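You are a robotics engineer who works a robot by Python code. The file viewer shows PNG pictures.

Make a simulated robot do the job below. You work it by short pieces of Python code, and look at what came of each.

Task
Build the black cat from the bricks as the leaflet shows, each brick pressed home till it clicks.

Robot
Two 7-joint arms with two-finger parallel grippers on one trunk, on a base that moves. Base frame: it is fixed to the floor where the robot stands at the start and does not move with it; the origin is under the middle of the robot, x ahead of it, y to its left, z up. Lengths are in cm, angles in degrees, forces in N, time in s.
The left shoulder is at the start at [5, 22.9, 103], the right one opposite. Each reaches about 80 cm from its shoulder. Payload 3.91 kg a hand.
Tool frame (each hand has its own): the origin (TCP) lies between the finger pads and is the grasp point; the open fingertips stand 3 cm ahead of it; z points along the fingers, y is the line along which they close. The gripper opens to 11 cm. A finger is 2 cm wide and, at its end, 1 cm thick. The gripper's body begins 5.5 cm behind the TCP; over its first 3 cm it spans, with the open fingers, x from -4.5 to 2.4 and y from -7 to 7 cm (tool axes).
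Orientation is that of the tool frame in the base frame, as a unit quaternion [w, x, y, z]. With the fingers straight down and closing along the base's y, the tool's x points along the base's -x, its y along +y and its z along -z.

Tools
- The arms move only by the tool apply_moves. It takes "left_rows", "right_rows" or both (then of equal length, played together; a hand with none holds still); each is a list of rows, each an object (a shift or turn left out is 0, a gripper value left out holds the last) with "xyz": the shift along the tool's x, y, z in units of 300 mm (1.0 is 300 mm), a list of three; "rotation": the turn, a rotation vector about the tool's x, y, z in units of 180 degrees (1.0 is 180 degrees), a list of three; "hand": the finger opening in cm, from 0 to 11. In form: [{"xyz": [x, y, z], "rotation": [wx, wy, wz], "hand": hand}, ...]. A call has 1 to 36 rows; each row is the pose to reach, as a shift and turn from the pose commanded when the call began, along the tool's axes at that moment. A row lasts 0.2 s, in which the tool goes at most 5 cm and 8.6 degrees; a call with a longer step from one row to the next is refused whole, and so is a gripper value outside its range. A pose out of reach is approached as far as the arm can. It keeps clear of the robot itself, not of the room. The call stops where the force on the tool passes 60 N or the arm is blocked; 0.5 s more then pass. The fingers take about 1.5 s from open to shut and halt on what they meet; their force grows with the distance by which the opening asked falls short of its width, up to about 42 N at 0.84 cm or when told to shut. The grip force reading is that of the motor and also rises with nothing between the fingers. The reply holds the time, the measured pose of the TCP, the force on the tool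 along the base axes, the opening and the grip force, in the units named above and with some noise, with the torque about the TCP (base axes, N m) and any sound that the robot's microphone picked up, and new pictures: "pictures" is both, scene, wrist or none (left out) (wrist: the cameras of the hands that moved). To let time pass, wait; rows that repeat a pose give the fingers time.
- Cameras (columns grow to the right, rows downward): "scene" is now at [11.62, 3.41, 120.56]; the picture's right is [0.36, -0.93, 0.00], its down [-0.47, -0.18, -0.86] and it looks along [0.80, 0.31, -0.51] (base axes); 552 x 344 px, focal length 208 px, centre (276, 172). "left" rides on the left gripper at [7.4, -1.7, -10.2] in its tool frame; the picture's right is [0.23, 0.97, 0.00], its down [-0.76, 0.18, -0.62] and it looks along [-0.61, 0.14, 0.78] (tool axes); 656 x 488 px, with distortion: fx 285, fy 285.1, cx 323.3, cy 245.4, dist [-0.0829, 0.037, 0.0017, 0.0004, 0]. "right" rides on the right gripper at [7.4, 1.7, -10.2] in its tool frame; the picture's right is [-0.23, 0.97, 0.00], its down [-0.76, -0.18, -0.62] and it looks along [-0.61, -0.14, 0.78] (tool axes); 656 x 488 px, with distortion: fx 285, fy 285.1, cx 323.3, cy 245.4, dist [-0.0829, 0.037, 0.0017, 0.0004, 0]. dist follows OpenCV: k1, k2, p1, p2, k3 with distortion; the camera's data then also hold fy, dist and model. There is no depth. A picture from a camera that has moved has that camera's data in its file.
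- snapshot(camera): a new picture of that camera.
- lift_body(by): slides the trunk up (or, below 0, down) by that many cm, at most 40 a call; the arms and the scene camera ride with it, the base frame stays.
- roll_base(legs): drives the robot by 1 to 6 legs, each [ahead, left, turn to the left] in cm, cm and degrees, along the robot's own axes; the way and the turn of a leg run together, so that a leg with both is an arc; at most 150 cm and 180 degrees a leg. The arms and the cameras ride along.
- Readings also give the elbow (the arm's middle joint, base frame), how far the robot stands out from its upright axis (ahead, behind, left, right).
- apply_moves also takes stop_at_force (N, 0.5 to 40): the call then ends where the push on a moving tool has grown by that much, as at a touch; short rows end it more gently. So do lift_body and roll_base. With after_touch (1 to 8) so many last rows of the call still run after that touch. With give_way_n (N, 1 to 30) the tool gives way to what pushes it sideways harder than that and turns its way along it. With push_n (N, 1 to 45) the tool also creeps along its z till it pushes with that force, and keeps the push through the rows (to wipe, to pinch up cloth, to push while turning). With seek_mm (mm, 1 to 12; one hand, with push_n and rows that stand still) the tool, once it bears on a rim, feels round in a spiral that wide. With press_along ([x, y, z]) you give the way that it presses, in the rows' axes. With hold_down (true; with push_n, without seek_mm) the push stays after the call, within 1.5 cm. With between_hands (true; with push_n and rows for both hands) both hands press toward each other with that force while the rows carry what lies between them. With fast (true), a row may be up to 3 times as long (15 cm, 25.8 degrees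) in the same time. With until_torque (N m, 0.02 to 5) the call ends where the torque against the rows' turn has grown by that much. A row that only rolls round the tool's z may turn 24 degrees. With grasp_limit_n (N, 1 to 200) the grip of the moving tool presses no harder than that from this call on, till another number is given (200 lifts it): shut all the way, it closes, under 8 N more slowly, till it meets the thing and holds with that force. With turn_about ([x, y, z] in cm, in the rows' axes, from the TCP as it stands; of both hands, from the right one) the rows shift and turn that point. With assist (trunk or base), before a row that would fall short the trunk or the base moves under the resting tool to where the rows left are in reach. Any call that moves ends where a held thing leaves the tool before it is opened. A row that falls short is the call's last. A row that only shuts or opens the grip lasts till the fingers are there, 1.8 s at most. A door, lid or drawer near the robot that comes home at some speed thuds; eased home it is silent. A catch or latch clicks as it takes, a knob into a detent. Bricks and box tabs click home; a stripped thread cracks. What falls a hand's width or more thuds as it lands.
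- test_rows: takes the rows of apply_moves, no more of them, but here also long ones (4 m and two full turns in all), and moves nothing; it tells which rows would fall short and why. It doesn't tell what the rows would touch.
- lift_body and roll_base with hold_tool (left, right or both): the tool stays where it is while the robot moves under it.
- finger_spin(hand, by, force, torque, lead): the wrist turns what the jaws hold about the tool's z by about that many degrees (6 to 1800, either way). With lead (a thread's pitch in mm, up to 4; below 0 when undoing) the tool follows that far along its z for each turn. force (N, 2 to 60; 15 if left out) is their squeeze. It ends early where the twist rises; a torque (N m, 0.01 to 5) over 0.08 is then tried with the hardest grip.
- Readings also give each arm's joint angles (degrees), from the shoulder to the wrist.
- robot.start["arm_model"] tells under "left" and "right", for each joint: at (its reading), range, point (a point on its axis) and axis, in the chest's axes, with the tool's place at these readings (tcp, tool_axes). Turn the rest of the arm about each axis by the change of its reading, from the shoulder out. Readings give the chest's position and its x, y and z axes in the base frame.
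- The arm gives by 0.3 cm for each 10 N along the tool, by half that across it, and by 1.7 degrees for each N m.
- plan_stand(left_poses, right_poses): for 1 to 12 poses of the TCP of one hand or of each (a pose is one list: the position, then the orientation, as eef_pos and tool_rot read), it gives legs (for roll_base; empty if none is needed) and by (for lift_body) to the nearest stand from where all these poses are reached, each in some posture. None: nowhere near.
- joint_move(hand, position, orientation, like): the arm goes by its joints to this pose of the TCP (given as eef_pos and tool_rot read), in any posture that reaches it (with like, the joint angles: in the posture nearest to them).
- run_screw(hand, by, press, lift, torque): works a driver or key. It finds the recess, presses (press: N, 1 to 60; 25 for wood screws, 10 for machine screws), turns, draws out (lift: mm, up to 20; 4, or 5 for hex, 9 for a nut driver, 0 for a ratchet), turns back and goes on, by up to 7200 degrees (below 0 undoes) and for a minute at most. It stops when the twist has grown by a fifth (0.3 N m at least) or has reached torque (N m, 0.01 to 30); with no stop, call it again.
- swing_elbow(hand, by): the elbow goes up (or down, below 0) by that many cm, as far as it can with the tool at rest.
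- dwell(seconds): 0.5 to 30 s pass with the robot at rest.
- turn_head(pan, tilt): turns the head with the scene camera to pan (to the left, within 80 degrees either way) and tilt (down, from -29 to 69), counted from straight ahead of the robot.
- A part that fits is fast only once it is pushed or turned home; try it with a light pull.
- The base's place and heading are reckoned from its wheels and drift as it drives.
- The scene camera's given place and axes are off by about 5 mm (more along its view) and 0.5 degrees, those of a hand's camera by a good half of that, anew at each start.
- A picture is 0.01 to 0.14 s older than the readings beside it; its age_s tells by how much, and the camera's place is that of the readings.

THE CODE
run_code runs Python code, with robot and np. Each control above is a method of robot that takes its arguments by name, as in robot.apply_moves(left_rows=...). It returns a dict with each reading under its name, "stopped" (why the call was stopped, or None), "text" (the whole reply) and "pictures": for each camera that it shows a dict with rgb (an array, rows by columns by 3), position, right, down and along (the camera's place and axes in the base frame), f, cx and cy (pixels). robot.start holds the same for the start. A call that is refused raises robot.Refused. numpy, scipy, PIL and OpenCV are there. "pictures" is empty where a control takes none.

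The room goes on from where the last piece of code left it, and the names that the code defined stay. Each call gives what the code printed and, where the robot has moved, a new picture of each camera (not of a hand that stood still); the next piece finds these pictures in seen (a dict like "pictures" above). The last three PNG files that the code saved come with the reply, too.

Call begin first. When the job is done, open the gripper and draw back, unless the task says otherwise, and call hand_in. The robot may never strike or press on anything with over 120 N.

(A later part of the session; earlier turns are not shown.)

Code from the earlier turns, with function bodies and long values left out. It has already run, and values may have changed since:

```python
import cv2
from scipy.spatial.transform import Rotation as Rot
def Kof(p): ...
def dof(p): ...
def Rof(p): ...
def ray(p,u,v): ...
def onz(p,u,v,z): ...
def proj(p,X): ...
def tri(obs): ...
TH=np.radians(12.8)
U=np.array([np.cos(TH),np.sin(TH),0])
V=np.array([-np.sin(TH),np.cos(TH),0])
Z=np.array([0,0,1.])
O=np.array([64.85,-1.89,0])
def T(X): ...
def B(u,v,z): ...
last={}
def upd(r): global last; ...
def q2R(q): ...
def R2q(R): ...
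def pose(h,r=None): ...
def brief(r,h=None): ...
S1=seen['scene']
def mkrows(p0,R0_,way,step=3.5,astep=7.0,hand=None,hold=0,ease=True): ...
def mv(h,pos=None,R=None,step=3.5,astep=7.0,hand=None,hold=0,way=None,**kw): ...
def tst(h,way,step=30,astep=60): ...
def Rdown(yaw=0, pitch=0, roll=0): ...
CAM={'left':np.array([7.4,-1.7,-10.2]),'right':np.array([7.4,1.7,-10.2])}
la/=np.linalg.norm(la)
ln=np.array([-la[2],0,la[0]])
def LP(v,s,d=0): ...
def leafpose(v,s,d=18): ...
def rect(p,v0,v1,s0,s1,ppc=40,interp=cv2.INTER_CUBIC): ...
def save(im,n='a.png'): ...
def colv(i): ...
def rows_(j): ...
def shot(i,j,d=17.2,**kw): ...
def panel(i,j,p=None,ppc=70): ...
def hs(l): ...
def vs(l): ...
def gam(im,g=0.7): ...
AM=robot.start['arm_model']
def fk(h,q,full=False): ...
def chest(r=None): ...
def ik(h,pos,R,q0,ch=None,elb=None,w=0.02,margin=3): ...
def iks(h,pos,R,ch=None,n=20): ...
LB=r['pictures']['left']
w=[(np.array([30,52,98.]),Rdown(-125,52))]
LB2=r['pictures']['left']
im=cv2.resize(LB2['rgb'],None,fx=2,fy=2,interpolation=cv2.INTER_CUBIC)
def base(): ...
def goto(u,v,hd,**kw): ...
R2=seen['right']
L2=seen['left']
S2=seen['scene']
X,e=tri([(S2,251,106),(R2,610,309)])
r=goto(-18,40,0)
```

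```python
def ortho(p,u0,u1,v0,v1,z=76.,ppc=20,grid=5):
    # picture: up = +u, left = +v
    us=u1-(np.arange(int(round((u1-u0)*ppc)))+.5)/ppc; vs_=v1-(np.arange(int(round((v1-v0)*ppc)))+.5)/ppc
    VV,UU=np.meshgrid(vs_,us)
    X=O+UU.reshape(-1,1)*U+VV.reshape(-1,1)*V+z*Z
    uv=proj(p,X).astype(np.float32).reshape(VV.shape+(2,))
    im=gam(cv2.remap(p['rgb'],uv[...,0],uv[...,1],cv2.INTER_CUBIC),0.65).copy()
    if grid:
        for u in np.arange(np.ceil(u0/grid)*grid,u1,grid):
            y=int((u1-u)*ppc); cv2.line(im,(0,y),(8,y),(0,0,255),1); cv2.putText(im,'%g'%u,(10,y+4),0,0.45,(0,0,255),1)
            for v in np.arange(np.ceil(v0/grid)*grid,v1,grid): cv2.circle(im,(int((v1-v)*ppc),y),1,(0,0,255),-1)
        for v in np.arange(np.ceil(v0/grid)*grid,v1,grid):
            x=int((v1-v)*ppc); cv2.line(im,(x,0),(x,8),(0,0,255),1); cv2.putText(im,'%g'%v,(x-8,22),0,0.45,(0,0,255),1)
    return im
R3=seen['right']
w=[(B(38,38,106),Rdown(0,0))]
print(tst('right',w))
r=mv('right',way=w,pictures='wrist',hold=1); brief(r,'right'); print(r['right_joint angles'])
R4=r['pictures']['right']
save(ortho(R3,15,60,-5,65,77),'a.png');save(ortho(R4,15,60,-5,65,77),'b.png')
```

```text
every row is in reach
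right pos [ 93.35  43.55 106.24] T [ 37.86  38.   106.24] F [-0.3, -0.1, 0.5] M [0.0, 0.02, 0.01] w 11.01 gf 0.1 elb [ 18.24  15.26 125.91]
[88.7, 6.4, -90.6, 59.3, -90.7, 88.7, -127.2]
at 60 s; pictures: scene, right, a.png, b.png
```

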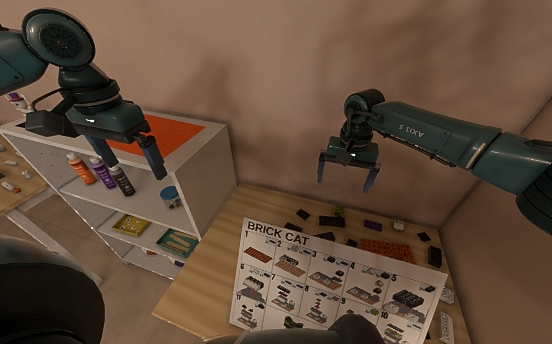

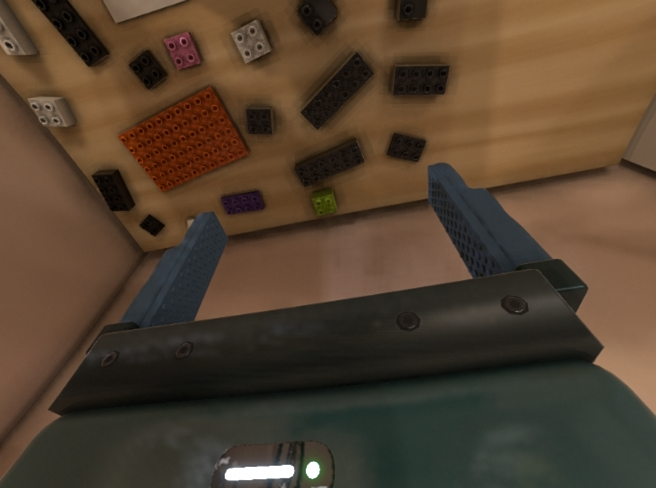

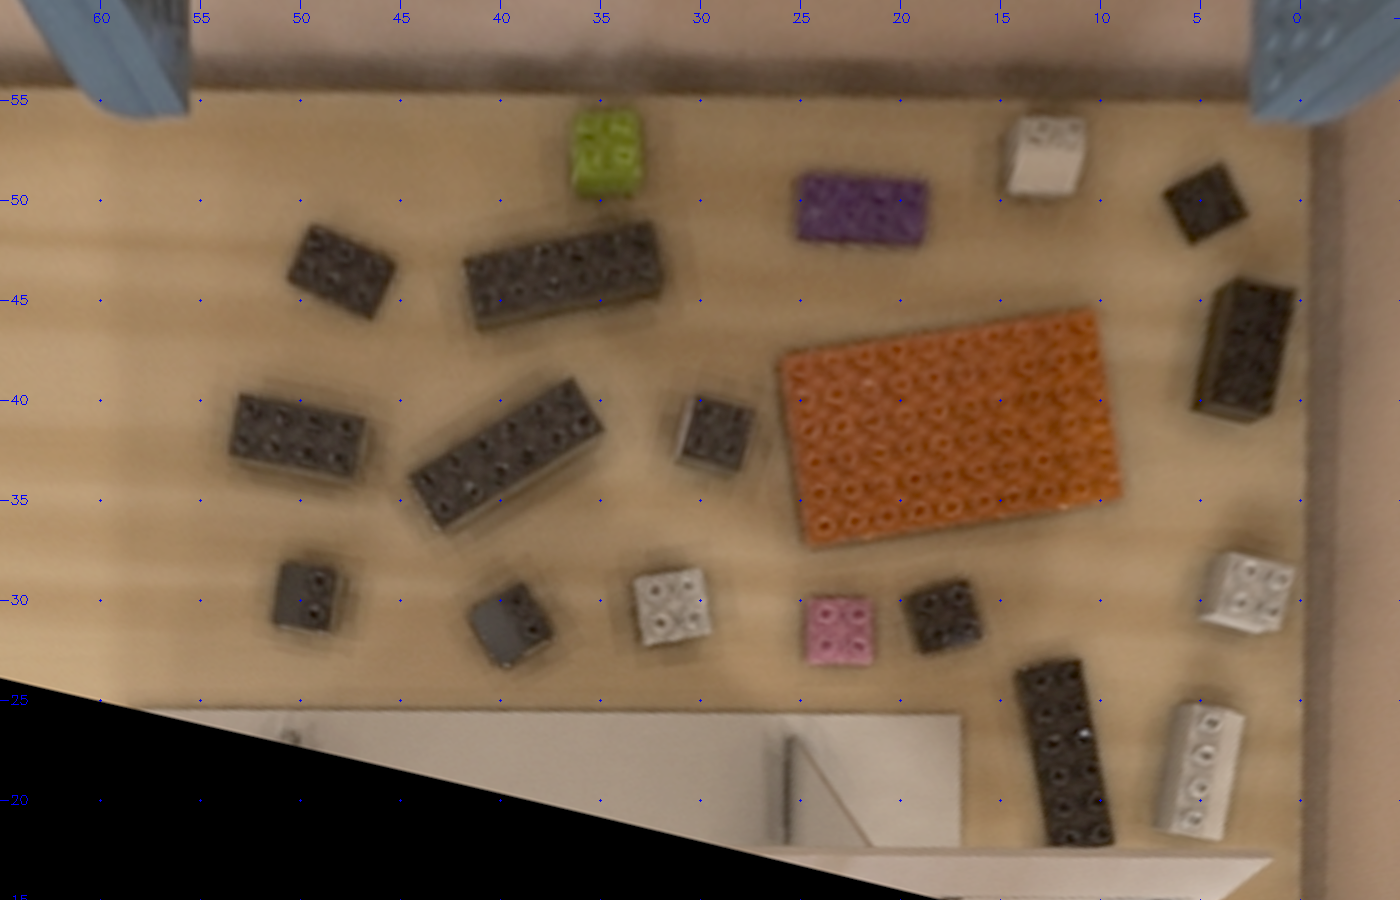

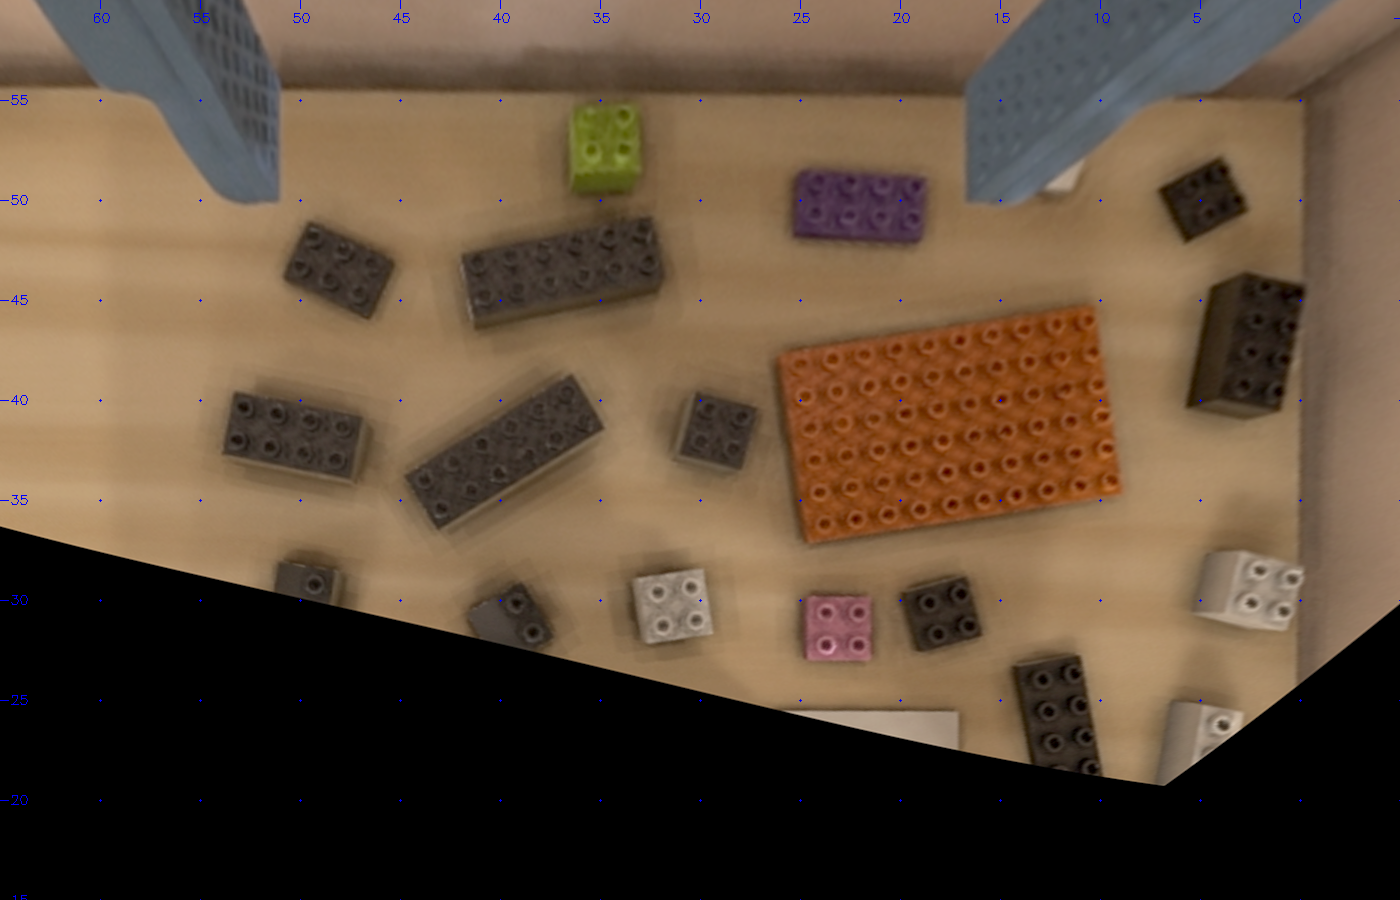

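```python
w=[(B(15,70,118),Rdown(-45,20)),(B(27,58,113),Rdown(-80,55))]
print(tst('left',w))
r=mv('left',way=w,pictures='wrist',hold=1); brief(r)
LA=r['pictures']['left']
r=upd(robot.turn_head(pan=-15,tilt=25)); SA=r['pictures']['scene']
save(gam(cv2.resize(LA['rgb'][::-1,::-1],None,fx=2,fy=2,interpolation=cv2.INTER_CUBIC)))
save(gam(cv2.resize(SA['rgb'],None,fx=2.5,fy=2.5,interpolation=cv2.INTER_CUBIC)),'b.png')
```

```text
every row is in reach
left pos [ 78.2   60.56 113.02] T [ 26.85  57.94 113.02] F [-1.0, 0.0, 0.8] M [-0.01, -0.01, -0.01] w 10.98 gf 0.0 elb [  0.57  90.02 131.6 ]
right pos [ 93.25  43.68 106.41] T [ 37.79  38.15 106.41] F [0.0, 0.8, 0.5] M [0.0, 0.0, -0.02] w 11.01 gf 0.1 elb [ 18.24  15.26 125.91]
at 65 s; pictures: scene, left, a.png, b.png
```

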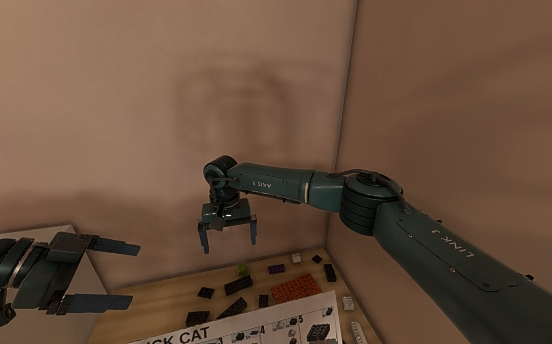

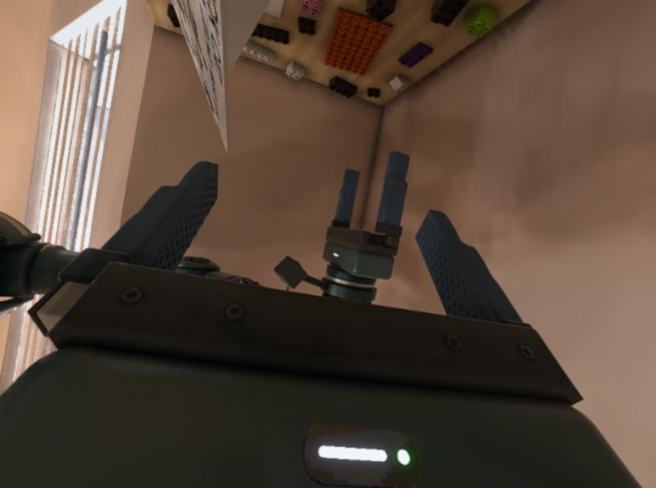

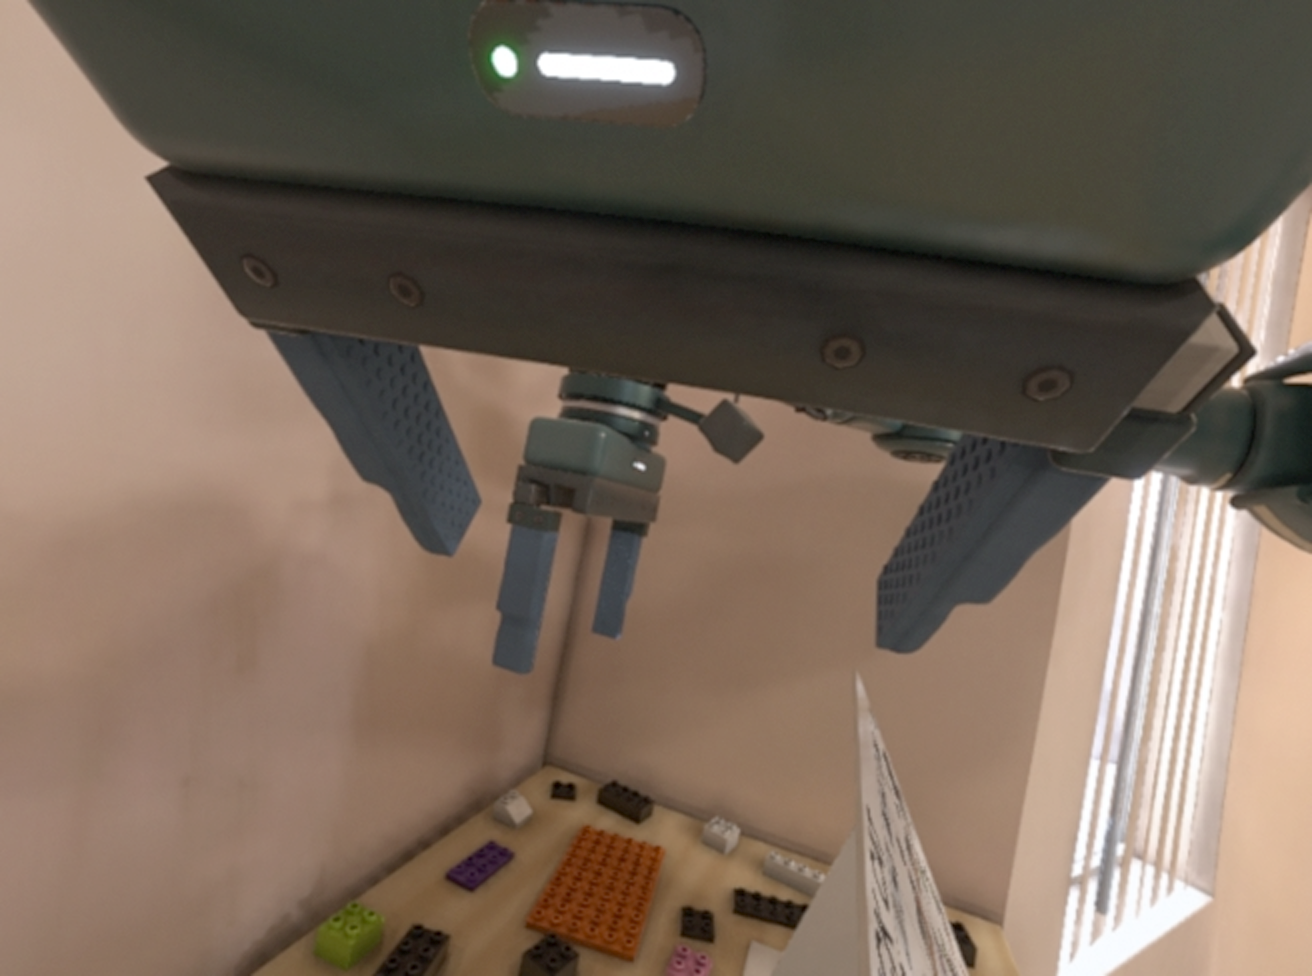

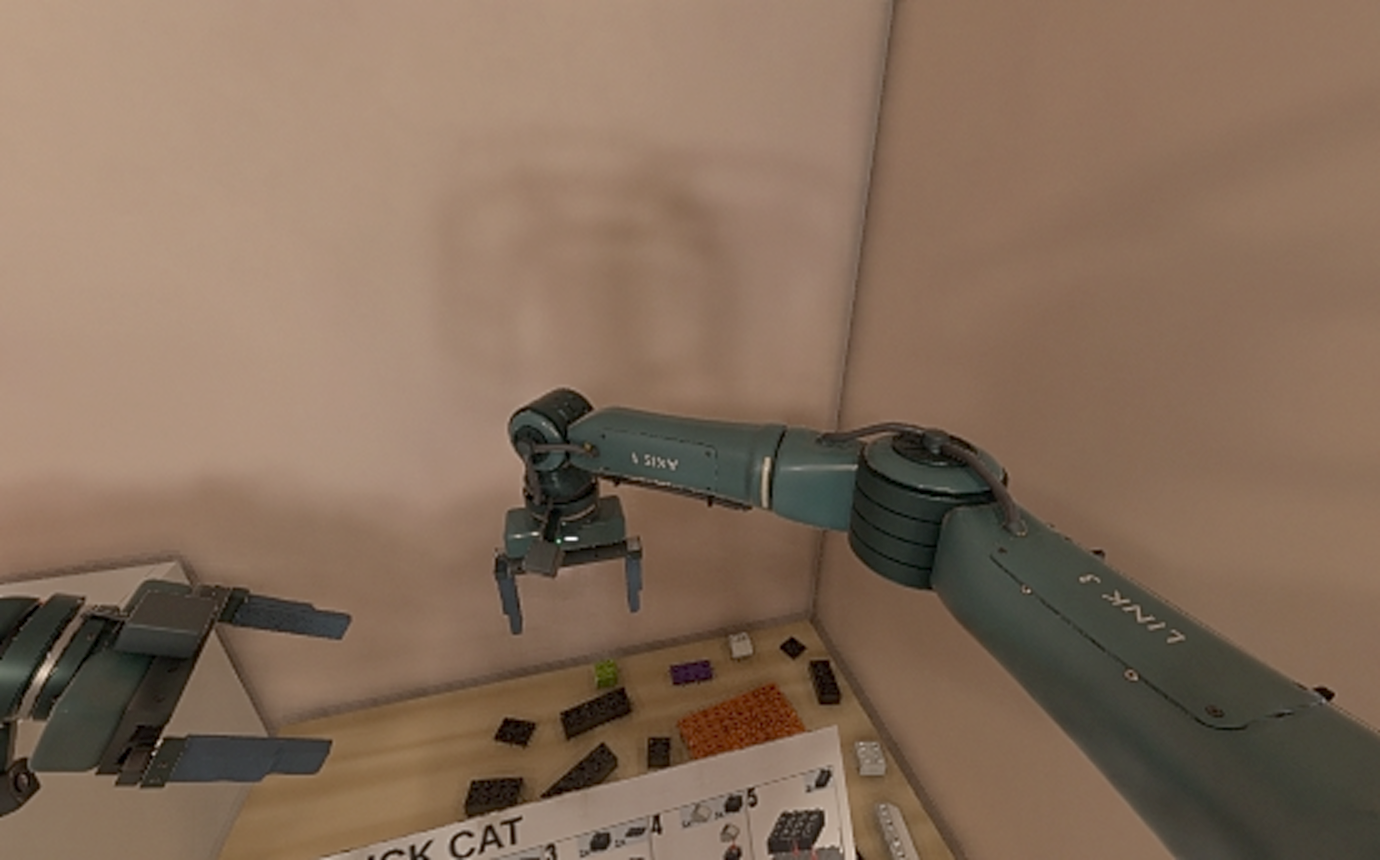

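```python
def vline(obs):
    A=[];b=[]
    for p,u,v in obs:
        o,d=ray(p,u,v); n=np.array([-d[1],d[0]]);n/=np.linalg.norm(n); A.append(n);b.append(n@o[:2])
    x=np.linalg.lstsq(np.array(A),np.array(b),rcond=None)[0]; return T([x[0],x[1],0]),np.array(A)@x-b
print(vline([(SA,356,10),(SA,338,165),(SA,327,235),(LA,381,120),(LA,364,215),(R3,199,214),(R4,143,255),(S1,334,60)]))
ps=[];qs=[];js=[]
for i in range(12):
    r=robot.snapshot(camera='right'); 
    if i==0: print(r.keys(),r['text'])
    if 'right_eef_pos' in r:
        ps.append(r['right_eef_pos']);qs.append(r['right_tool_rot']);js.append(r['right_joint angles'])
    p=r['pictures']['right']; print(p['position'],np.round(p['along'],4).tolist(),r.get('right_eef_pos'),r.get('t'))
if ps: print(np.mean(ps,0),np.std(ps,0)*10,np.std(qs,0)*100,np.std(js,0))
```

```text
(array([55.98, -1.6 ,  0.  ]), array([-0.03,  0.81,  0.24, -0.71, -0.98,  1.5 , -0.08, -1.01]))
dict_keys(['stopped', 'text', 'taken', 'pictures']) taken
[ 85.62  43.64 116.66] [0.6239, -0.0026, -0.7816] None None
[ 85.62  43.64 116.66] [0.6239, -0.0026, -0.7816] None None
[ 85.62  43.64 116.66] [0.6239, -0.0026, -0.7816] None None
[ 85.62  43.64 116.66] [0.6239, -0.0026, -0.7816] None None
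[ 85.62  43.64 116.66] [0.6239, -0.0026, -0.7816] None None
[ 85.62  43.64 116.66] [0.6239, -0.0026, -0.7816] None None
[ 85.62  43.64 116.66] [0.6239, -0.0026, -0.7816] None None
[ 85.62  43.64 116.66] [0.6239, -0.0026, -0.7816] None None
[ 85.62  43.64 116.66] [0.6239, -0.0026, -0.7816] None None
[ 85.62  43.64 116.66] [0.6239, -0.0026, -0.7816] None None
[ 85.62  43.64 116.66] [0.6239, -0.0026, -0.7816] None None
[ 85.62  43.64 116.66] [0.6239, -0.0026, -0.7816] None None
at 65 s; pictures: none, as the robot has not moved
```

```python
ps=[];cs=[];al=[];js=[];qs=[]
for i in range(12):
    r=upd(robot.dwell(seconds=0.5)); p=robot.snapshot(camera='right')['pictures']['right']
    P_,R_=pose('right'); ps.append(P_+R_.apply(CAM['right'])); cs.append(p['position']); al.append(p['along']); js.append(r['right_joint angles']);qs.append(r['right_tool_rot'])
    print(ps[-1],p['position'],np.round(p['along'],4).tolist(),r['right_joint angles'],r['chest position'])
print(np.std(ps,0),np.std(cs,0),np.std(np.array(ps)-cs,0),np.std(al,0)*57.3,np.std(js,0))
print(type(r['right_eef_pos'][0]),r['right_eef_pos'],r['right_tool_rot'])
```

```text
[ 85.7   43.71 116.57] [ 85.63  43.64 116.66] [0.6239, -0.0026, -0.7815] [88.7, 6.5, -90.7, 59.3, -90.7, 88.6, -127.1] [38.51, 32.95, 126.86]
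[ 85.7   43.71 116.57] [ 85.63  43.64 116.66] [0.6239, -0.0026, -0.7815] [88.7, 6.5, -90.7, 59.3, -90.7, 88.6, -127.1] [38.51, 32.95, 126.86]
[ 85.7   43.71 116.57] [ 85.63  43.64 116.66] [0.6239, -0.0026, -0.7816] [88.7, 6.5, -90.7, 59.3, -90.7, 88.6, -127.1] [38.51, 32.95, 126.86]
[ 85.7   43.7  116.57] [ 85.63  43.64 116.66] [0.6239, -0.0026, -0.7816] [88.7, 6.5, -90.7, 59.3, -90.7, 88.6, -127.1] [38.51, 32.95, 126.86]
[ 85.7   43.71 116.57] [ 85.63  43.64 116.66] [0.6239, -0.0026, -0.7815] [88.7, 6.5, -90.7, 59.3, -90.7, 88.6, -127.1] [38.51, 32.95, 126.86]
[ 85.7   43.71 116.57] [ 85.63  43.64 116.66] [0.6239, -0.0026, -0.7815] [88.7, 6.5, -90.7, 59.3, -90.7, 88.6, -127.1] [38.51, 32.95, 126.86]
[ 85.7   43.71 116.57] [ 85.63  43.64 116.66] [0.6239, -0.0026, -0.7815] [88.7, 6.5, -90.7, 59.3, -90.7, 88.6, -127.1] [38.51, 32.95, 126.86]
[ 85.7   43.71 116.57] [ 85.63  43.64 116.66] [0.6239, -0.0026, -0.7816] [88.7, 6.5, -90.7, 59.3, -90.7, 88.6, -127.1] [38.51, 32.95, 126.86]
[ 85.7   43.7  116.57] [ 85.63  43.64 116.66] [0.6239, -0.0026, -0.7816] [88.7, 6.5, -90.7, 59.3, -90.7, 88.6, -127.1] [38.51, 32.95, 126.86]
[ 85.7   43.71 116.57] [ 85.63  43.64 116.66] [0.6239, -0.0026, -0.7815] [88.7, 6.5, -90.7, 59.3, -90.7, 88.6, -127.1] [38.51, 32.95, 126.86]
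[ 85.7   43.7  116.57] [ 85.63  43.64 116.66] [0.6239, -0.0026, -0.7815] [88.7, 6.5, -90.7, 59.3, -90.7, 88.6, -127.1] [38.51, 32.95, 126.86]
[ 85.7   43.71 116.57] [ 85.63  43.64 116.66] [0.6239, -0.0026, -0.7816] [88.7, 6.5, -90.7, 59.3, -90.7, 88.6, -127.1] [38.51, 32.95, 126.86]
[0. 0. 0.] [0. 0. 0.] [0. 0. 0.] [0. 0. 0.] [0. 0. 0. 0. 0. 0. 0.]
<class 'float'> [93.29, 43.68, 106.37] [0.0, -0.111, 0.994, 0.0]
at 71 s; pictures: scene
```

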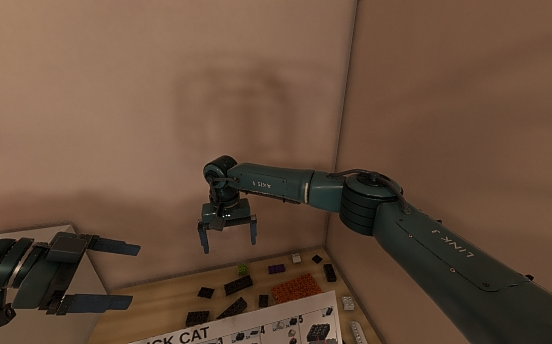

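```python
ENV=dict(wv=-1.6,wu=56.2,lu=0.0,lv=0.0,tz=76.0)
def sdbox(P,c,h):
    q=np.abs(P-c)-h; return np.linalg.norm(np.maximum(q,0),axis=1)+np.minimum(q.max(1),0)
def envd(P):
    # P in table frame; signed distances
    d={}
    n=np.array([-0.79,0.61]); c=np.array([-0.7,ENV['wv']])
    a=P[:,1]-ENV['wv']; b=(P[:,:2]-c)@n
    d['rwall']=np.maximum(a,b)
    d['bwall']=ENV['wu']-P[:,0]
    Q=P-np.array([5.3+ENV['lu'],ENV['lv'],76.4]); s=Q@la; nn=Q@ln
    d['leaf']=sdbox(np.stack([s,Q[:,1],nn],1),np.array([15.2,38.3,-0.3]),np.array([15.4,21.3,0.4]))
    for k,vv in (('prop1',25.9),('prop2',50.6)):
        # triangle: foot u 5..23.5, apex (16,95)
        e=np.array([19.,7.5]);e/=np.linalg.norm(e)
        dd=np.maximum((Q[:,0]-18.5)*e[0]+Q[:,2]*e[1],nn)
        d[k]=np.hypot(np.maximum(dd,0),np.maximum(np.abs(Q[:,1]-vv)-0.5,0))
    d['shelf']=sdbox(P,np.array([41,121,53]),np.array([16,40,53]))
    return d
def boxpts(x0,x1,y0,y1,z0,z1,s=1.5):
    g=[np.linspace(a,b,max(2,int((b-a)/s)+2)) for a,b in((x0,x1),(y0,y1),(z0,z1))]
    return np.array(np.meshgrid(*g)).reshape(3,-1).T
def grip_pts(h,w):
    cy=CAM[h][1]; W=max(6.0,w/2+1.6)
    return np.vstack([boxpts(-4.5,2.4,-W,W,-11.5,-5.5,2),boxpts(5.5,10.0,cy-2,cy+2,-13.5,-9,2),
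        boxpts(-1,1,w/2,w/2+1.4,-5.5,3,3),boxpts(-1,1,-w/2-1.4,-w/2,-5.5,3,3)])
def body(h,q,ch=None,w=5.):
    c,Rc=ch or chest(); p,R,pts=fk(h,q,True); pts=pts@Rc.T+c; p=Rc@p+c; R=Rc@R
    out={}
    out['upper']=(np.linspace(pts[1],pts[3],8),5.0)
    out['elbow']=(pts[3][None],6.0)
    out['fore']=(np.linspace(pts[3],pts[5],14),3.9)
    out['wrist']=(pts[5][None],5.0)
    out['neck']=(np.linspace(p+R@[0,0,-19],p+R@[0,0,-14],3),3.8)
    out['grip']=(grip_pts(h,w)@R.T+p,0.0)
    return out
def clear(h,q,ch=None,w=5.,n=1):
    res=[]
    for k,(Pp,rad) in body(h,q,ch,w).items():
        for e,d in envd(T(Pp)).items(): res.append((round(float(d.min()-rad),1),k,e))
    res.sort(); return res[0] if n==1 else res[:n]
def stance(u,v,hd,z): 
    return B(u,v,z),(Rot.from_euler('z',hd+np.degrees(TH),degrees=True)).as_matrix()
def family(h,pos,R,q0,ch=None,w=5.):
    # postures along the self-motion near q0
    c,Rc=ch or chest(); sh=c+Rc@np.array(AM[h]['point'][1]); wr=np.array(pos)+R.apply([0,0,-19.])
    d=np.linalg.norm(wr-sh)
    if d>61: return []
    a=(wr-sh)/d; l=(31.07**2-30.07**2+d*d)/(2*d); rr=np.sqrt(max(31.07**2-l*l,0))
    up=Z-a*(a@Z); up/=np.linalg.norm(up); out_=np.cross(a,up)*(1 if h=='right' else -1)
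    res=[];rg=np.array(AM[h]['range'])
    for ang in [90,75,60,45,30,15,0,-15]:
        e=sh+a*l+rr*(up*np.cos(np.radians(ang))+out_*np.sin(np.radians(ang)))
        q,err,pts=ik(h,pos,R,q0,ch,elb=e,w=0.002)
        if err<0.2:
            q0=q; res.append((ang,q,np.linalg.norm(pts[3]-e),clear(h,q,ch,w),np.min(np.minimum(q-rg[:,0],rg[:,1]-q))))
    return res
import time
t0=time.time()
q0=last['right_joint angles']
targets={'plate':(38.7,17.5,80,8),'plate90':(38.7,17.5,80,-82),'plate+90':(38.7,17.5,80,98),'top':(38.7,19,92,-82),'corner':(48,7,79.3,-45),'pink':(28.6,23,79.2,90),'w':(29.7,31.4,79.3,90),'ear1':(28.8,39.5,79.3,120),'ear2':(30.2,49.6,79.3,85),'p23':(46.5,48,79.2,70),'green':(51,34.7,79.3,0),'wslope':(21.5,5.2,79.3,-99)}
for st in [(-12,38,0,127),(-12,36,20,127),(-14,36,35,127)]:
    ch=stance(*st);print(st)
    for k,(u,v,z,y) in targets.items():
        f=family('right',B(u,v,z),Rdown(y),q0,ch)
        f=[a for a in f if a[2]<3]
        print('  ',k,[(a[0],a[3][0],a[3][1][0]+a[3][2][0],int(a[4])) for a in f])
print(time.time()-t0)
```

```text
(-12, 38, 0, 127)
   plate [(90, -2.7, 'er', 24), (75, -2.1, 'er', 26), (60, -0.6, 'er', 22), (45, 1.9, 'er', 6), (30, 2.7, 'er', 3)]
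   plate90 [(90, -2.7, 'er', 50), (75, -2.1, 'er', 38), (60, -0.6, 'er', 22), (45, 1.8, 'er', 7), (30, 2.7, 'er', 3)]
   plate+90 []
   top [(90, -5.8, 'er', 38), (75, -5.0, 'er', 36), (60, -3.1, 'er', 20), (45, -0.0, 'er', 5)]
   corner []
   pink []
   w []
   ear1 []
   ear2 []
   p23 []
   green []
   wslope [(90, -12.7, 'er', 37), (60, -15.3, 'er', 24), (45, -13.1, 'er', 3)]
(-12, 36, 20, 127)
   plate [(90, -6.9, 'er', 35), (60, -4.1, 'er', 25), (45, -0.9, 'er', 5)]
   plate90 [(90, -6.9, 'er', 47), (60, -4.1, 'er', 25), (45, -0.9, 'er', 5)]
   plate+90 []
   top [(90, -9.1, 'er', 38), (60, -5.8, 'er', 11)]
   corner [(90, -4.7, 'er', 51), (60, -3.7, 'er', 38), (45, -2.0, 'er', 17), (30, -0.3, 'er', 3)]
   pink []
   w [(45, 4.0, 'gp', 3)]
   ear1 []
   ear2 []
   p23 []
   green [(90, 0.2, 'wb', 14), (75, 0.2, 'wb', 14), (60, 0.2, 'wb', 14), (45, 0.2, 'wb', 14), (30, 0.2, 'wb', 14), (15, 0.2, 'wb', 14), (0, 0.2, 'wb', 3), (-15, 0.2, 'wb', 3)]
   wslope [(90, -14.6, 'er', 27), (75, -16.9, 'er', 29), (60, -16.9, 'er', 31), (45, -15.3, 'er', 27)]
(-14, 36, 35, 127)
   plate [(90, -6.1, 'er', 34), (75, -5.7, 'er', 38)]
   plate90 [(90, -6.1, 'er', 45), (75, -5.7, 'er', 51), (45, -0.8, 'er', 7)]
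   plate+90 []
   top [(90, -8.4, 'er', 35), (75, -7.9, 'er', 35), (60, -6.6, 'er', 3)]
   corner [(90, -4.1, 'er', 52), (75, -4.1, 'er', 57), (45, -1.6, 'er', 30), (30, 0.8, 'er', 3)]
   pink [(45, 1.6, 'gp', 3)]
   w [(60, 4.0, 'gp', 3), (45, 4.0, 'gp', 3)]
   ear1 []
   ear2 [(90, 2.4, 'gp', 3), (75, 2.4, 'gp', 5), (60, 2.4, 'gp', 7), (45, 2.4, 'gp', 3)]
   p23 []
   green [(90, 0.2, 'wb', 35), (75, 0.2, 'wb', 35), (60, 0.2, 'wb', 31), (45, 0.2, 'wb', 31), (30, 0.2, 'wb', 3)]
   wslope [(30, -10.8, 'er', 3), (15, -8.8, 'er', 13)]
24.809399366378784
at 71 s; pictures: none, as the robot has not moved
```

```python
AX={h:np.array([np.array(a)/np.linalg.norm(a) for a in AM[h]['axis']]) for h in AM}
PT={h:np.array(AM[h]['point']) for h in AM}
def sk(a): return np.array([[0,-a[2],a[1]],[a[2],0,-a[0]],[-a[1],a[0],0]])
SK={h:np.array([sk(a) for a in AX[h]]) for h in AM}; SK2={h:SK[h]@SK[h] for h in AM}
AT={h:np.array(AM[h]['at']) for h in AM}; RG={h:np.array(AM[h]['range']) for h in AM}
def fkj(h,q):
    d=np.radians(np.array(q)-AT[h]); Ri=np.eye(3)+np.sin(d)[:,None,None]*SK[h]+(1-np.cos(d))[:,None,None]*SK2[h]
    R=np.eye(3);t=np.zeros(3);pts=np.zeros((7,3));ax=np.zeros((7,3))
    for i in range(7):
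        p=PT[h][i]; pts[i]=R@p+t; ax[i]=R@AX[h][i]; R=R@Ri[i]; t=pts[i]-R@p
    tcp=R@np.array(AM[h]['tcp'])+t; Rt=R@np.array(AM[h]['tool_axes']).T
    J=np.vstack([np.cross(ax,tcp-pts).T,30*ax.T])
    return tcp,Rt,pts,J
def ikf(h,pos,R,q0,ch=None,it=25,lim=True):
    c,Rc=ch or chest(); pc=Rc.T@(np.array(pos)-c); Rg=Rc.T@R.as_matrix(); q=np.array(q0,float)
    for k in range(it):
        p,Rt,pts,J=fkj(h,q); e=np.r_[pc-p,30*cv2.Rodrigues(Rg@Rt.T)[0][:,0]]
        en=np.linalg.norm(e)
        if en<0.03: break
        if en>15: e*=15/en
        dq=np.degrees(J.T@np.linalg.solve(J@J.T+1.0*np.eye(6),e))
        if lim:
            bad=(q+dq<RG[h][:,0]+1)|(q+dq>RG[h][:,1]-1)
            if bad.any():
                J=J.copy();J[:,bad]=0; dq=np.degrees(J.T@np.linalg.solve(J@J.T+1.0*np.eye(6),e))
            q=np.clip(q+dq,RG[h][:,0]+1,RG[h][:,1]-1)
        else: q=q+dq
    return q,en
def marg(h,q): return float(np.min(np.minimum(q-RG[h][:,0],RG[h][:,1]-q)))
def manifold(h,pos,R,q0,ch=None,step=8,n=25):
    q,e=ikf(h,pos,R,q0,ch,40)
    if e>0.2: return []
    out=[q]
    for sg in (1,-1):
        qq=q.copy();prev=None;l=[]
        for k in range(n):
            nv=np.linalg.svd(fkj(h,qq)[3])[2][-1]
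            if prev is None: nv=nv*sg*np.sign(nv[2]+1e-9)
            elif nv@prev<0: nv=-nv
            prev=nv; qq,e=ikf(h,pos,R,qq+step*nv,ch,6,lim=False)
            if e>0.2 or marg(h,qq)<1: break
            l.append(qq)
        out=out+l if sg==1 else l[::-1]+out
    return out
def bestq(h,pos,R,q0,ch=None,w=5.,mm=8):
    b=None
    for q in manifold(h,pos,R,q0,ch,step=12,n=12):
        m=marg(h,q)
        if m<mm: continue
        cl=[a for a in clear(h,q,ch,w,n=40) if a[1] in('upper','elbow','fore')][0]
        if b is None or cl[0]>b[0][0]: b=(cl,int(m),q)
    return b
targets={'plate':(38.7,17.5,80,8),'plate-82':(38.7,17.5,80,-82),'top':(38.7,19,92,-82),'top8':(38.7,19,92,8),'corner':(46,9,79.3,-45),'wall':(30,8,79.3,-90),'pink':(28.6,23,79.2,-90),'w':(29.7,31.4,79.3,-90),'ear1':(28.8,39.5,79.3,-60),'ear2':(30.2,49.6,79.3,-95),'p23':(46.5,48,79.2,-20),'green':(47,34.7,79.3,0),'wslope':(21.5,6,79.3,-99),'front':(8,9,79.3,-90)}
t0=time.time()
for st in [(-12,48,0,127),(-12,48,15,127),(-12,48,0,118),(-12,54,20,122)]:
    ch=stance(*st);print(st)
    for k,(u,v,z,y) in targets.items():
        b=bestq('right',B(u,v,z),Rdown(y),[88,6,-90,59,-90,88,-127-y],ch)
        print('  ',k,b if b is None else (b[0],b[1],b[2].round()))
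print(time.time()-t0)
```

```text
(-12, 48, 0, 127)
   plate ((5.3, 'elbow', 'rwall'), 10, array([  79.,   32., -133.,   63.,  -73.,   43., -161.]))
   plate-82 ((5.3, 'elbow', 'rwall'), 14, array([  79.,   32., -133.,   63.,  -73.,   43.,  -71.]))
   top ((3.7, 'elbow', 'rwall'), 16, array([  40.,   35.,  -37.,   82., -131.,   98.,  -74.]))
   top8 ((3.7, 'elbow', 'rwall'), 8, array([  40.,   35.,  -37.,   82., -131.,   98., -164.]))
   corner None
   wall ((4.4, 'elbow', 'rwall'), 17, array([  11.,   32.,   -8.,   78., -147.,   87.,  -89.]))
   pink ((1.0, 'fore', 'leaf'), 15, array([  79.,   39., -131.,   90., -104.,   42.,  -29.]))
   w ((3.1, 'fore', 'leaf'), 8, array([  83.,   23., -138.,   87.,  -97.,   39.,  -19.]))
   ear1 ((2.8, 'fore', 'leaf'), 9, array([  82.,   11., -137.,   84.,  -95.,   41.,  -41.]))
   ear2 ((3.5, 'fore', 'leaf'), 11, array([  78.,   -6., -136.,   67.,  -83.,   45.,  -10.]))
   p23 None
   green None
   wslope ((2.0, 'fore', 'rwall'), 26, array([  -7.,   43.,   -6.,   93., -138.,   81.,  -74.]))
   front ((0.0, 'fore', 'rwall'), 28, array([ -36.,   70.,  -16.,  115., -135.,   55.,  -54.]))
(-12, 48, 15, 127)
   plate ((4.0, 'elbow', 'rwall'), 8, array([  83.,   54., -138.,   79.,  -81.,   36., -151.]))
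   plate-82 ((4.0, 'elbow', 'rwall'), 8, array([  83.,   54., -138.,   79.,  -81.,   36.,  -61.]))
   top ((2.8, 'fore', 'leaf'), 12, array([  13.,   44.,   -7.,   96., -134.,  103.,  -74.]))
   top8 ((2.8, 'fore', 'leaf'), 8, array([  13.,   44.,   -7.,   96., -134.,  103., -164.]))
   corner ((6.3, 'fore', 'bwall'), 15, array([  71.,   48., -131.,   43.,  -51.,   45., -136.]))
   wall ((-2.7, 'elbow', 'rwall'), 39, array([ -15.,   56.,   -5.,   88., -124.,   70.,  -74.]))
   pink ((2.0, 'elbow', 'rwall'), 11, array([  79.,   59., -136.,  102., -115.,   38.,  -18.]))
   w ((4.0, 'fore', 'leaf'), 13, array([  78.,   46., -133.,  100., -114.,   42.,   -7.]))
   ear1 ((3.9, 'fore', 'leaf'), 14, array([  78.,   33., -132.,   97., -112.,   45.,  -27.]))
   ear2 ((5.3, 'fore', 'leaf'), 9, array([  82.,   12., -137.,   84.,  -95.,   41.,    8.]))
   p23 ((5.8, 'fore', 'bwall'), 10, array([  73.,    4., -137.,   34.,  -56.,   50., -120.]))
   green ((5.3, 'fore', 'bwall'), 9, array([  78.,   23., -138.,   52.,  -61.,   43., -145.]))
   wslope ((-6.3, 'elbow', 'rwall'), 11, array([  74.,   86., -136.,  100., -110.,   30.,  -40.]))
   front None
(-12, 48, 0, 118)
   plate ((1.9, 'elbow', 'rwall'), 15, array([  92.,   40., -131.,   78.,  -78.,   51., -155.]))
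   plate-82 ((2.4, 'elbow', 'rwall'), 24, array([  41.,   39.,  -45.,   78., -127.,   90.,  -74.]))
   top ((1.4, 'elbow', 'rwall'), 9, array([  51.,   41.,  -42.,   88., -120.,  106.,  -68.]))
   top8 ((1.4, 'elbow', 'rwall'), 9, array([  51.,   41.,  -42.,   88., -120.,  106., -158.]))
   corner ((6.2, 'elbow', 'leaf'), 11, array([  84.,   30., -135.,   39.,  -52.,   57., -135.]))
   wall ((3.3, 'elbow', 'rwall'), 12, array([  12.,   34.,   -2.,   92., -145.,  103.,  -87.]))
   pink ((0.2, 'elbow', 'rwall'), 11, array([  95.,   44., -136.,  104.,  -98.,   48.,  -29.]))
   w ((2.4, 'fore', 'leaf'), 13, array([  94.,   30., -134.,  100.,  -95.,   48.,  -19.]))
   ear1 ((2.6, 'fore', 'leaf'), 14, array([  93.,   16., -133.,   97.,  -92.,   48.,  -39.]))
   ear2 ((3.7, 'fore', 'leaf'), 10, array([  95.,   -4., -136.,   82.,  -75.,   45.,   -7.]))
   p23 None
   green ((4.9, 'upper', 'prop1'), 11, array([  85.,    5., -135.,   43.,  -56.,   57., -151.]))
   wslope ((-1.5, 'fore', 'rwall'), 27, array([  -9.,   57.,   -4.,  107., -125.,   87.,  -65.]))
   front ((-1.1, 'fore', 'rwall'), 8, array([  90.,  100., -138.,  130., -126.,   55.,  -48.]))
(-12, 54, 20, 122)
   plate ((4.9, 'elbow', 'rwall'), 12, array([  87.,   76., -132.,   85.,  -86.,   45., -160.]))
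   plate-82 ((4.9, 'elbow', 'rwall'), 14, array([  87.,   76., -132.,   85.,  -86.,   45.,  -70.]))
   top ((2.0, 'elbow', 'rwall'), 29, array([  -8.,   75.,    2.,   99., -106.,   86.,  -69.]))
   top8 ((2.0, 'elbow', 'rwall'), 12, array([  -8.,   75.,    2.,   99., -106.,   86., -159.]))
   corner ((6.3, 'fore', 'bwall'), 9, array([  80.,   63., -138.,   49.,  -49.,   47., -144.]))
   wall ((2.5, 'elbow', 'rwall'), 26, array([-40., 100., -22.,  90., -73.,  28., -78.]))
   pink ((0.5, 'fore', 'leaf'), 10, array([  87.,   83., -137.,  110., -112.,   44.,  -34.]))
   w ((2.9, 'fore', 'leaf'), 12, array([  86.,   69., -135.,  111., -115.,   46.,  -17.]))
   ear1 ((3.6, 'fore', 'leaf'), 13, array([  84.,   55., -133.,  112., -116.,   49.,  -31.]))
   ear2 ((5.7, 'fore', 'leaf'), 9, array([  89.,   32., -137.,  103., -105.,   44.,   13.]))
   p23 ((5.8, 'fore', 'bwall'), 8, array([  87.,   26., -138.,   65.,  -67.,   45., -109.]))
   green ((5.3, 'fore', 'bwall'), 14, array([  85.,   46., -133.,   70.,  -75.,   46., -140.]))
   wslope ((3.7, 'elbow', 'rwall'), 29, array([-36., 108., -46., 100., -52.,   8., -87.]))
   front ((-0.4, 'elbow', 'rwall'), 13, array([  38.,  108., -122.,  117., -150.,   14.,  -19.]))
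2.199575662612915
at 71 s; pictures: none, as the robot has not moved
```

```python
def famclear(h,pos,R,q0,ch):
    out=[]
    for q in manifold(h,pos,R,q0,ch,step=20,n=8):
        cl=[a for a in clear(h,q,ch,5,n=40) if a[1] in('upper','elbow','fore')][0]
        out.append((int(q[2]),cl[0],int(marg(h,q))))
    return out
for st in [(-14,32,-20,127),(-16,30,-35,127),(-18,28,-50,127),(-18,28,-50,120)]:
    ch=stance(*st);print(st,'shoulder',T(ch[0]+ch[1]@[5,22.9,0]))
    for k,(u,v,z,y) in targets.items():
        f=famclear('left',B(u,v,z),Rdown(y),[88,6,90,59,90,88,np.clip(127-y+st[2]-180,-170,170)],ch)
        print('  ',k,f)
```

```text
(-14, 32, -20, 127) shoulder [ -1.47  51.81 127.  ]
   plate []
   plate-82 []
   top []
   top8 []
   corner []
   wall []
   pink []
   w []
   ear1 []
   ear2 [(146, 4.1, 1)]
   p23 [(38, -3.4, 8), (51, -3.2, 15), (65, -2.3, 11), (78, -0.3, 9), (92, 2.3, 9), (106, 5.0, 10), (119, 5.8, 12), (132, 5.8, 14), (143, 5.8, 3)]
   green []
   wslope []
   front []
(-16, 30, -35, 127) shoulder [  1.23  45.89 127.  ]
   plate [(143, 7.2, 2)]
   plate-82 [(144, 7.3, 2)]
   top []
   top8 []
   corner []
   wall []
   pink []
   w []
   ear1 [(146, 2.6, 1)]
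   ear2 [(62, -4.2, 2), (73, -3.6, 3), (84, -4.0, 1), (96, -3.9, 1), (108, -2.0, 3), (120, 0.8, 7), (130, 3.2, 14), (140, 4.6, 6)]
   p23 []
   green []
   wslope []
   front []
(-18, 28, -50, 127) shoulder [  2.76  38.89 127.  ]
   plate [(35, -3.7, 1), (46, -3.7, 9), (58, -3.6, 2)]
   plate-82 [(45, -3.9, 10), (57, -3.5, 6), (70, -3.9, 3), (83, -1.8, 1), (96, 0.6, 1), (110, 2.9, 3), (122, 5.0, 6), (135, 7.0, 11)]
   top [(119, 5.6, 1), (130, 6.7, 6), (140, 8.7, 6)]
   top8 [(38, -2.5, 2)]
   corner [(31, -1.6, 3), (45, -1.0, 11), (59, -0.1, 15), (73, 1.0, 17), (87, 2.4, 19), (101, 3.7, 20), (115, 5.1, 19), (128, 5.2, 18), (141, 5.4, 5)]
   wall [(146, 5.5, 1)]
   pink [(146, 1.1, 1)]
   w [(121, -1.3, 1), (133, 0.8, 8), (143, 2.6, 3)]
   ear1 [(75, -3.9, 3), (86, -3.5, 1), (97, -3.9, 1), (109, -4.0, 4), (120, -2.3, 8), (130, 0.3, 15), (139, 2.4, 7)]
   ear2 [(91, -3.9, 3), (101, -4.2, 12), (111, -4.1, 19), (120, -2.7, 24), (129, 2.2, 17), (137, 4.6, 9), (144, 5.6, 2)]
   p23 []
   green []
   wslope []
   front []
(-18, 28, -50, 120) shoulder [  2.76  38.89 120.  ]
   plate [(31, -4.2, 1), (42, -4.3, 8)]
   plate-82 [(127, 5.0, 5), (138, 6.9, 8)]
   top [(132, 7.7, 6), (141, 10.3, 5)]
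   top8 []
   corner [(34, -6.2, 7), (47, -5.2, 18), (60, -3.9, 15), (73, -2.7, 13), (87, -0.8, 12), (100, 1.4, 12), (114, 3.6, 14), (127, 5.6, 17), (139, 5.2, 7)]
   wall []
   pink [(146, 0.7, 1)]
   w [(126, -0.6, 3), (136, 1.6, 10), (145, 3.3, 1)]
   ear1 [(73, -3.8, 3), (83, -3.7, 1), (93, -4.1, 1), (104, -3.9, 3), (114, -4.0, 6), (123, -0.9, 12), (132, 1.9, 14), (139, 3.4, 7), (145, 4.1, 1)]
   ear2 [(90, -4.0, 8), (99, -4.4, 14), (107, -6.0, 20), (115, -5.5, 24), (122, 0.1, 24), (129, 4.2, 17), (134, 5.7, 12), (138, 5.9, 8), (141, 6.0, 5), (141, 5.9, 5), (140, 5.8, 6), (139, 5.7, 7), (137, 5.6, 9)]
   p23 []
   green []
   wslope []
   front []
at 71 s; pictures: none, as the robot has not moved
```

```python
def simpath(h,way,q0=None,p0=None,R0_=None,ch=None,step=2.,astep=5.):
    q=np.array(last[h+'_joint angles'] if q0 is None else q0,float)
    if p0 is None: p0,R0_=pose(h)
    out=[];pa,Ra=p0,R0_
    for pb,Rb in way:
        dr=(Ra.inv()*Rb).as_rotvec(); n=max(1,int(np.ceil(max(np.linalg.norm(pb-pa)/step,np.degrees(np.linalg.norm(dr))/astep))))
        for i in range(1,n+1):
            q,e=ikf(h,pa+(pb-pa)*i/n,Ra*Rot.from_rotvec(dr*i/n),q,ch,8); out.append((q,e))
        pa,Ra=np.array(pb),Rb
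    return out
o=simpath('right',[(B(38,38,106),Rdown(0))],q0=[104.9,10.2,-73.1,68.4,-82.8,113.3,-118.1],p0=B(31.48,36.47,128.2),R0_=Rdown(0))
print(o[-1],last['right_joint angles'])
print(clear('right',last['right_joint angles'],w=11,n=4),clear('left',last['left_joint angles'],w=11,n=4))
```

```text
(array([  85.03,    5.97,  -84.43,   58.32,  -96.86,   91.68, -128.08]), np.float64(0.00047310992855166144)) [88.7, 6.5, -90.7, 59.3, -90.7, 88.6, -127.1]
[(10.6, 'elbow', 'prop1'), (10.9, 'elbow', 'rwall'), (11.6, 'upper', 'prop1'), (11.9, 'upper', 'rwall')] [(7.3, 'grip', 'leaf'), (9.4, 'grip', 'shelf'), (10.0, 'grip', 'prop2'), (14.6, 'wrist', 'shelf')]
at 71 s; pictures: none, as the robot has not moved
```

```python
def chk(h,way,w=None,**kw):
    w=last[h+'_gripper_width'] if w is None else w
    o=simpath(h,way,**kw); cl=min(clear(h,q,kw.get('ch'),w) for q,e in o)
    return cl,round(max(e for q,e in o),2),round(min(marg(h,q) for q,e in o)),o[-1][0].round()
w=[(B(10,73,121),Rdown(0,0))]
print(chk('left',w),tst('left',w))
r=mv('left',way=w); brief(r,'left')
r=mv('right',B(31,37,116),Rdown(0)); brief(r,'right')
r=goto(-17.5,50,10); t1=r['t']
r=goto(-14,50,10); print(r['t']-t1); brief(r); print(r['text'])
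```

```text
((7.9, 'grip', 'leaf'), np.float64(0.0), 7, array([  -1.,   99.,   28.,  132.,  115., -103.,   47.])) every row is in reach
left pos [ 58.55  71.73 120.74] T [ 10.17  73.19 120.74] F [-0.3, -0.5, 0.2] M [0.0, 0.0, -0.01] w 10.98 gf 0.2 elb [-11.14  93.29 132.46]
right pos [ 87.2   41.2  115.91] T [ 31.34  37.07 115.91] F [0.2, 0.4, -0.2] M [0.01, -0.02, -0.03] w 11.01 gf 0.1 elb [ 17.33  10.53 130.83]
base (array([-18.37,  39.63]), np.float64(6.099999999999998)) stopped in leg 1: the robot was blocked (the scanner: something stands in the base's way); the commanded pose is now the measured one
base (array([-18.37,  39.63]), np.float64(6.099999999999998)) stopped in leg 1: the robot was blocked (the scanner: something stands in the base's way); the commanded pose is now the measured one
1.7000000000000028
left pos [ 54.36  73.58 120.86] T [  6.49  75.92 120.86] F [0.2, 0.1, 0.4] M [-0.01, 0.04, 0.01] w 10.98 gf 0.1 elb [-17.01  93.44 132.55]
right pos [ 86.09  46.3  115.92] T [ 31.39  42.29 115.92] F [-0.4, 0.5, -0.1] M [0.01, -0.03, 0.02] w 11.01 gf 0.0 elb [ 20.34  14.7  130.41]
STOPPED stopped in leg 1: the robot was blocked (the scanner: something stands in the base's way); the commanded pose is now the measured one
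t: 80.2
left_eef_pos: [54.36, 73.58, 120.86]
left_tool_rot: [0.0, -0.162, 0.987, 0.001]
left_force: [0.2, 0.1, 0.4]
left_moment: [-0.01, 0.04, 0.01]
left_gripper_width: 10.98
left_grasp_force: 0.1
left_joint angles: [1.1, 99.9, 25.0, 131.6, 115.2, -102.2, 46.2]
left_elbow: [27.56, 85.46, 132.55]
right_eef_pos: [86.09, 46.3, 115.92]
right_tool_rot: [0.0, -0.165, 0.986, 0.0]
right_force: [-0.4, 0.5, -0.1]
right_moment: [0.01, -0.03, 0.02]
right_gripper_width: 11.01
right_grasp_force: 0.0
right_joint angles: [97.4, 14.9, -85.1, 79.9, -84.1, 97.9, -114.3]
right_elbow: [81.43, 16.95, 130.41]
trunk travel left (down, up): [-48.5, 1.8]
robot x, y, heading: [38.16, 32.69, 18.9]
stands out: [53.7, 29.5, 60.1, 35.1]
chest position: [38.61, 32.92, 126.56]
chest axes: [[0.9461, 0.3238, 0.0], [-0.3238, 0.9461, 0.0], [0.0, 0.0, 1.0]]
head pan, tilt: [-14.9, 25.1]
stops so far: 2
stopped in leg 1: the robot was blocked (the scanner: something stands in the base's way); the commanded pose is now the measured one
at 80 s; pictures: scene, right, left
```

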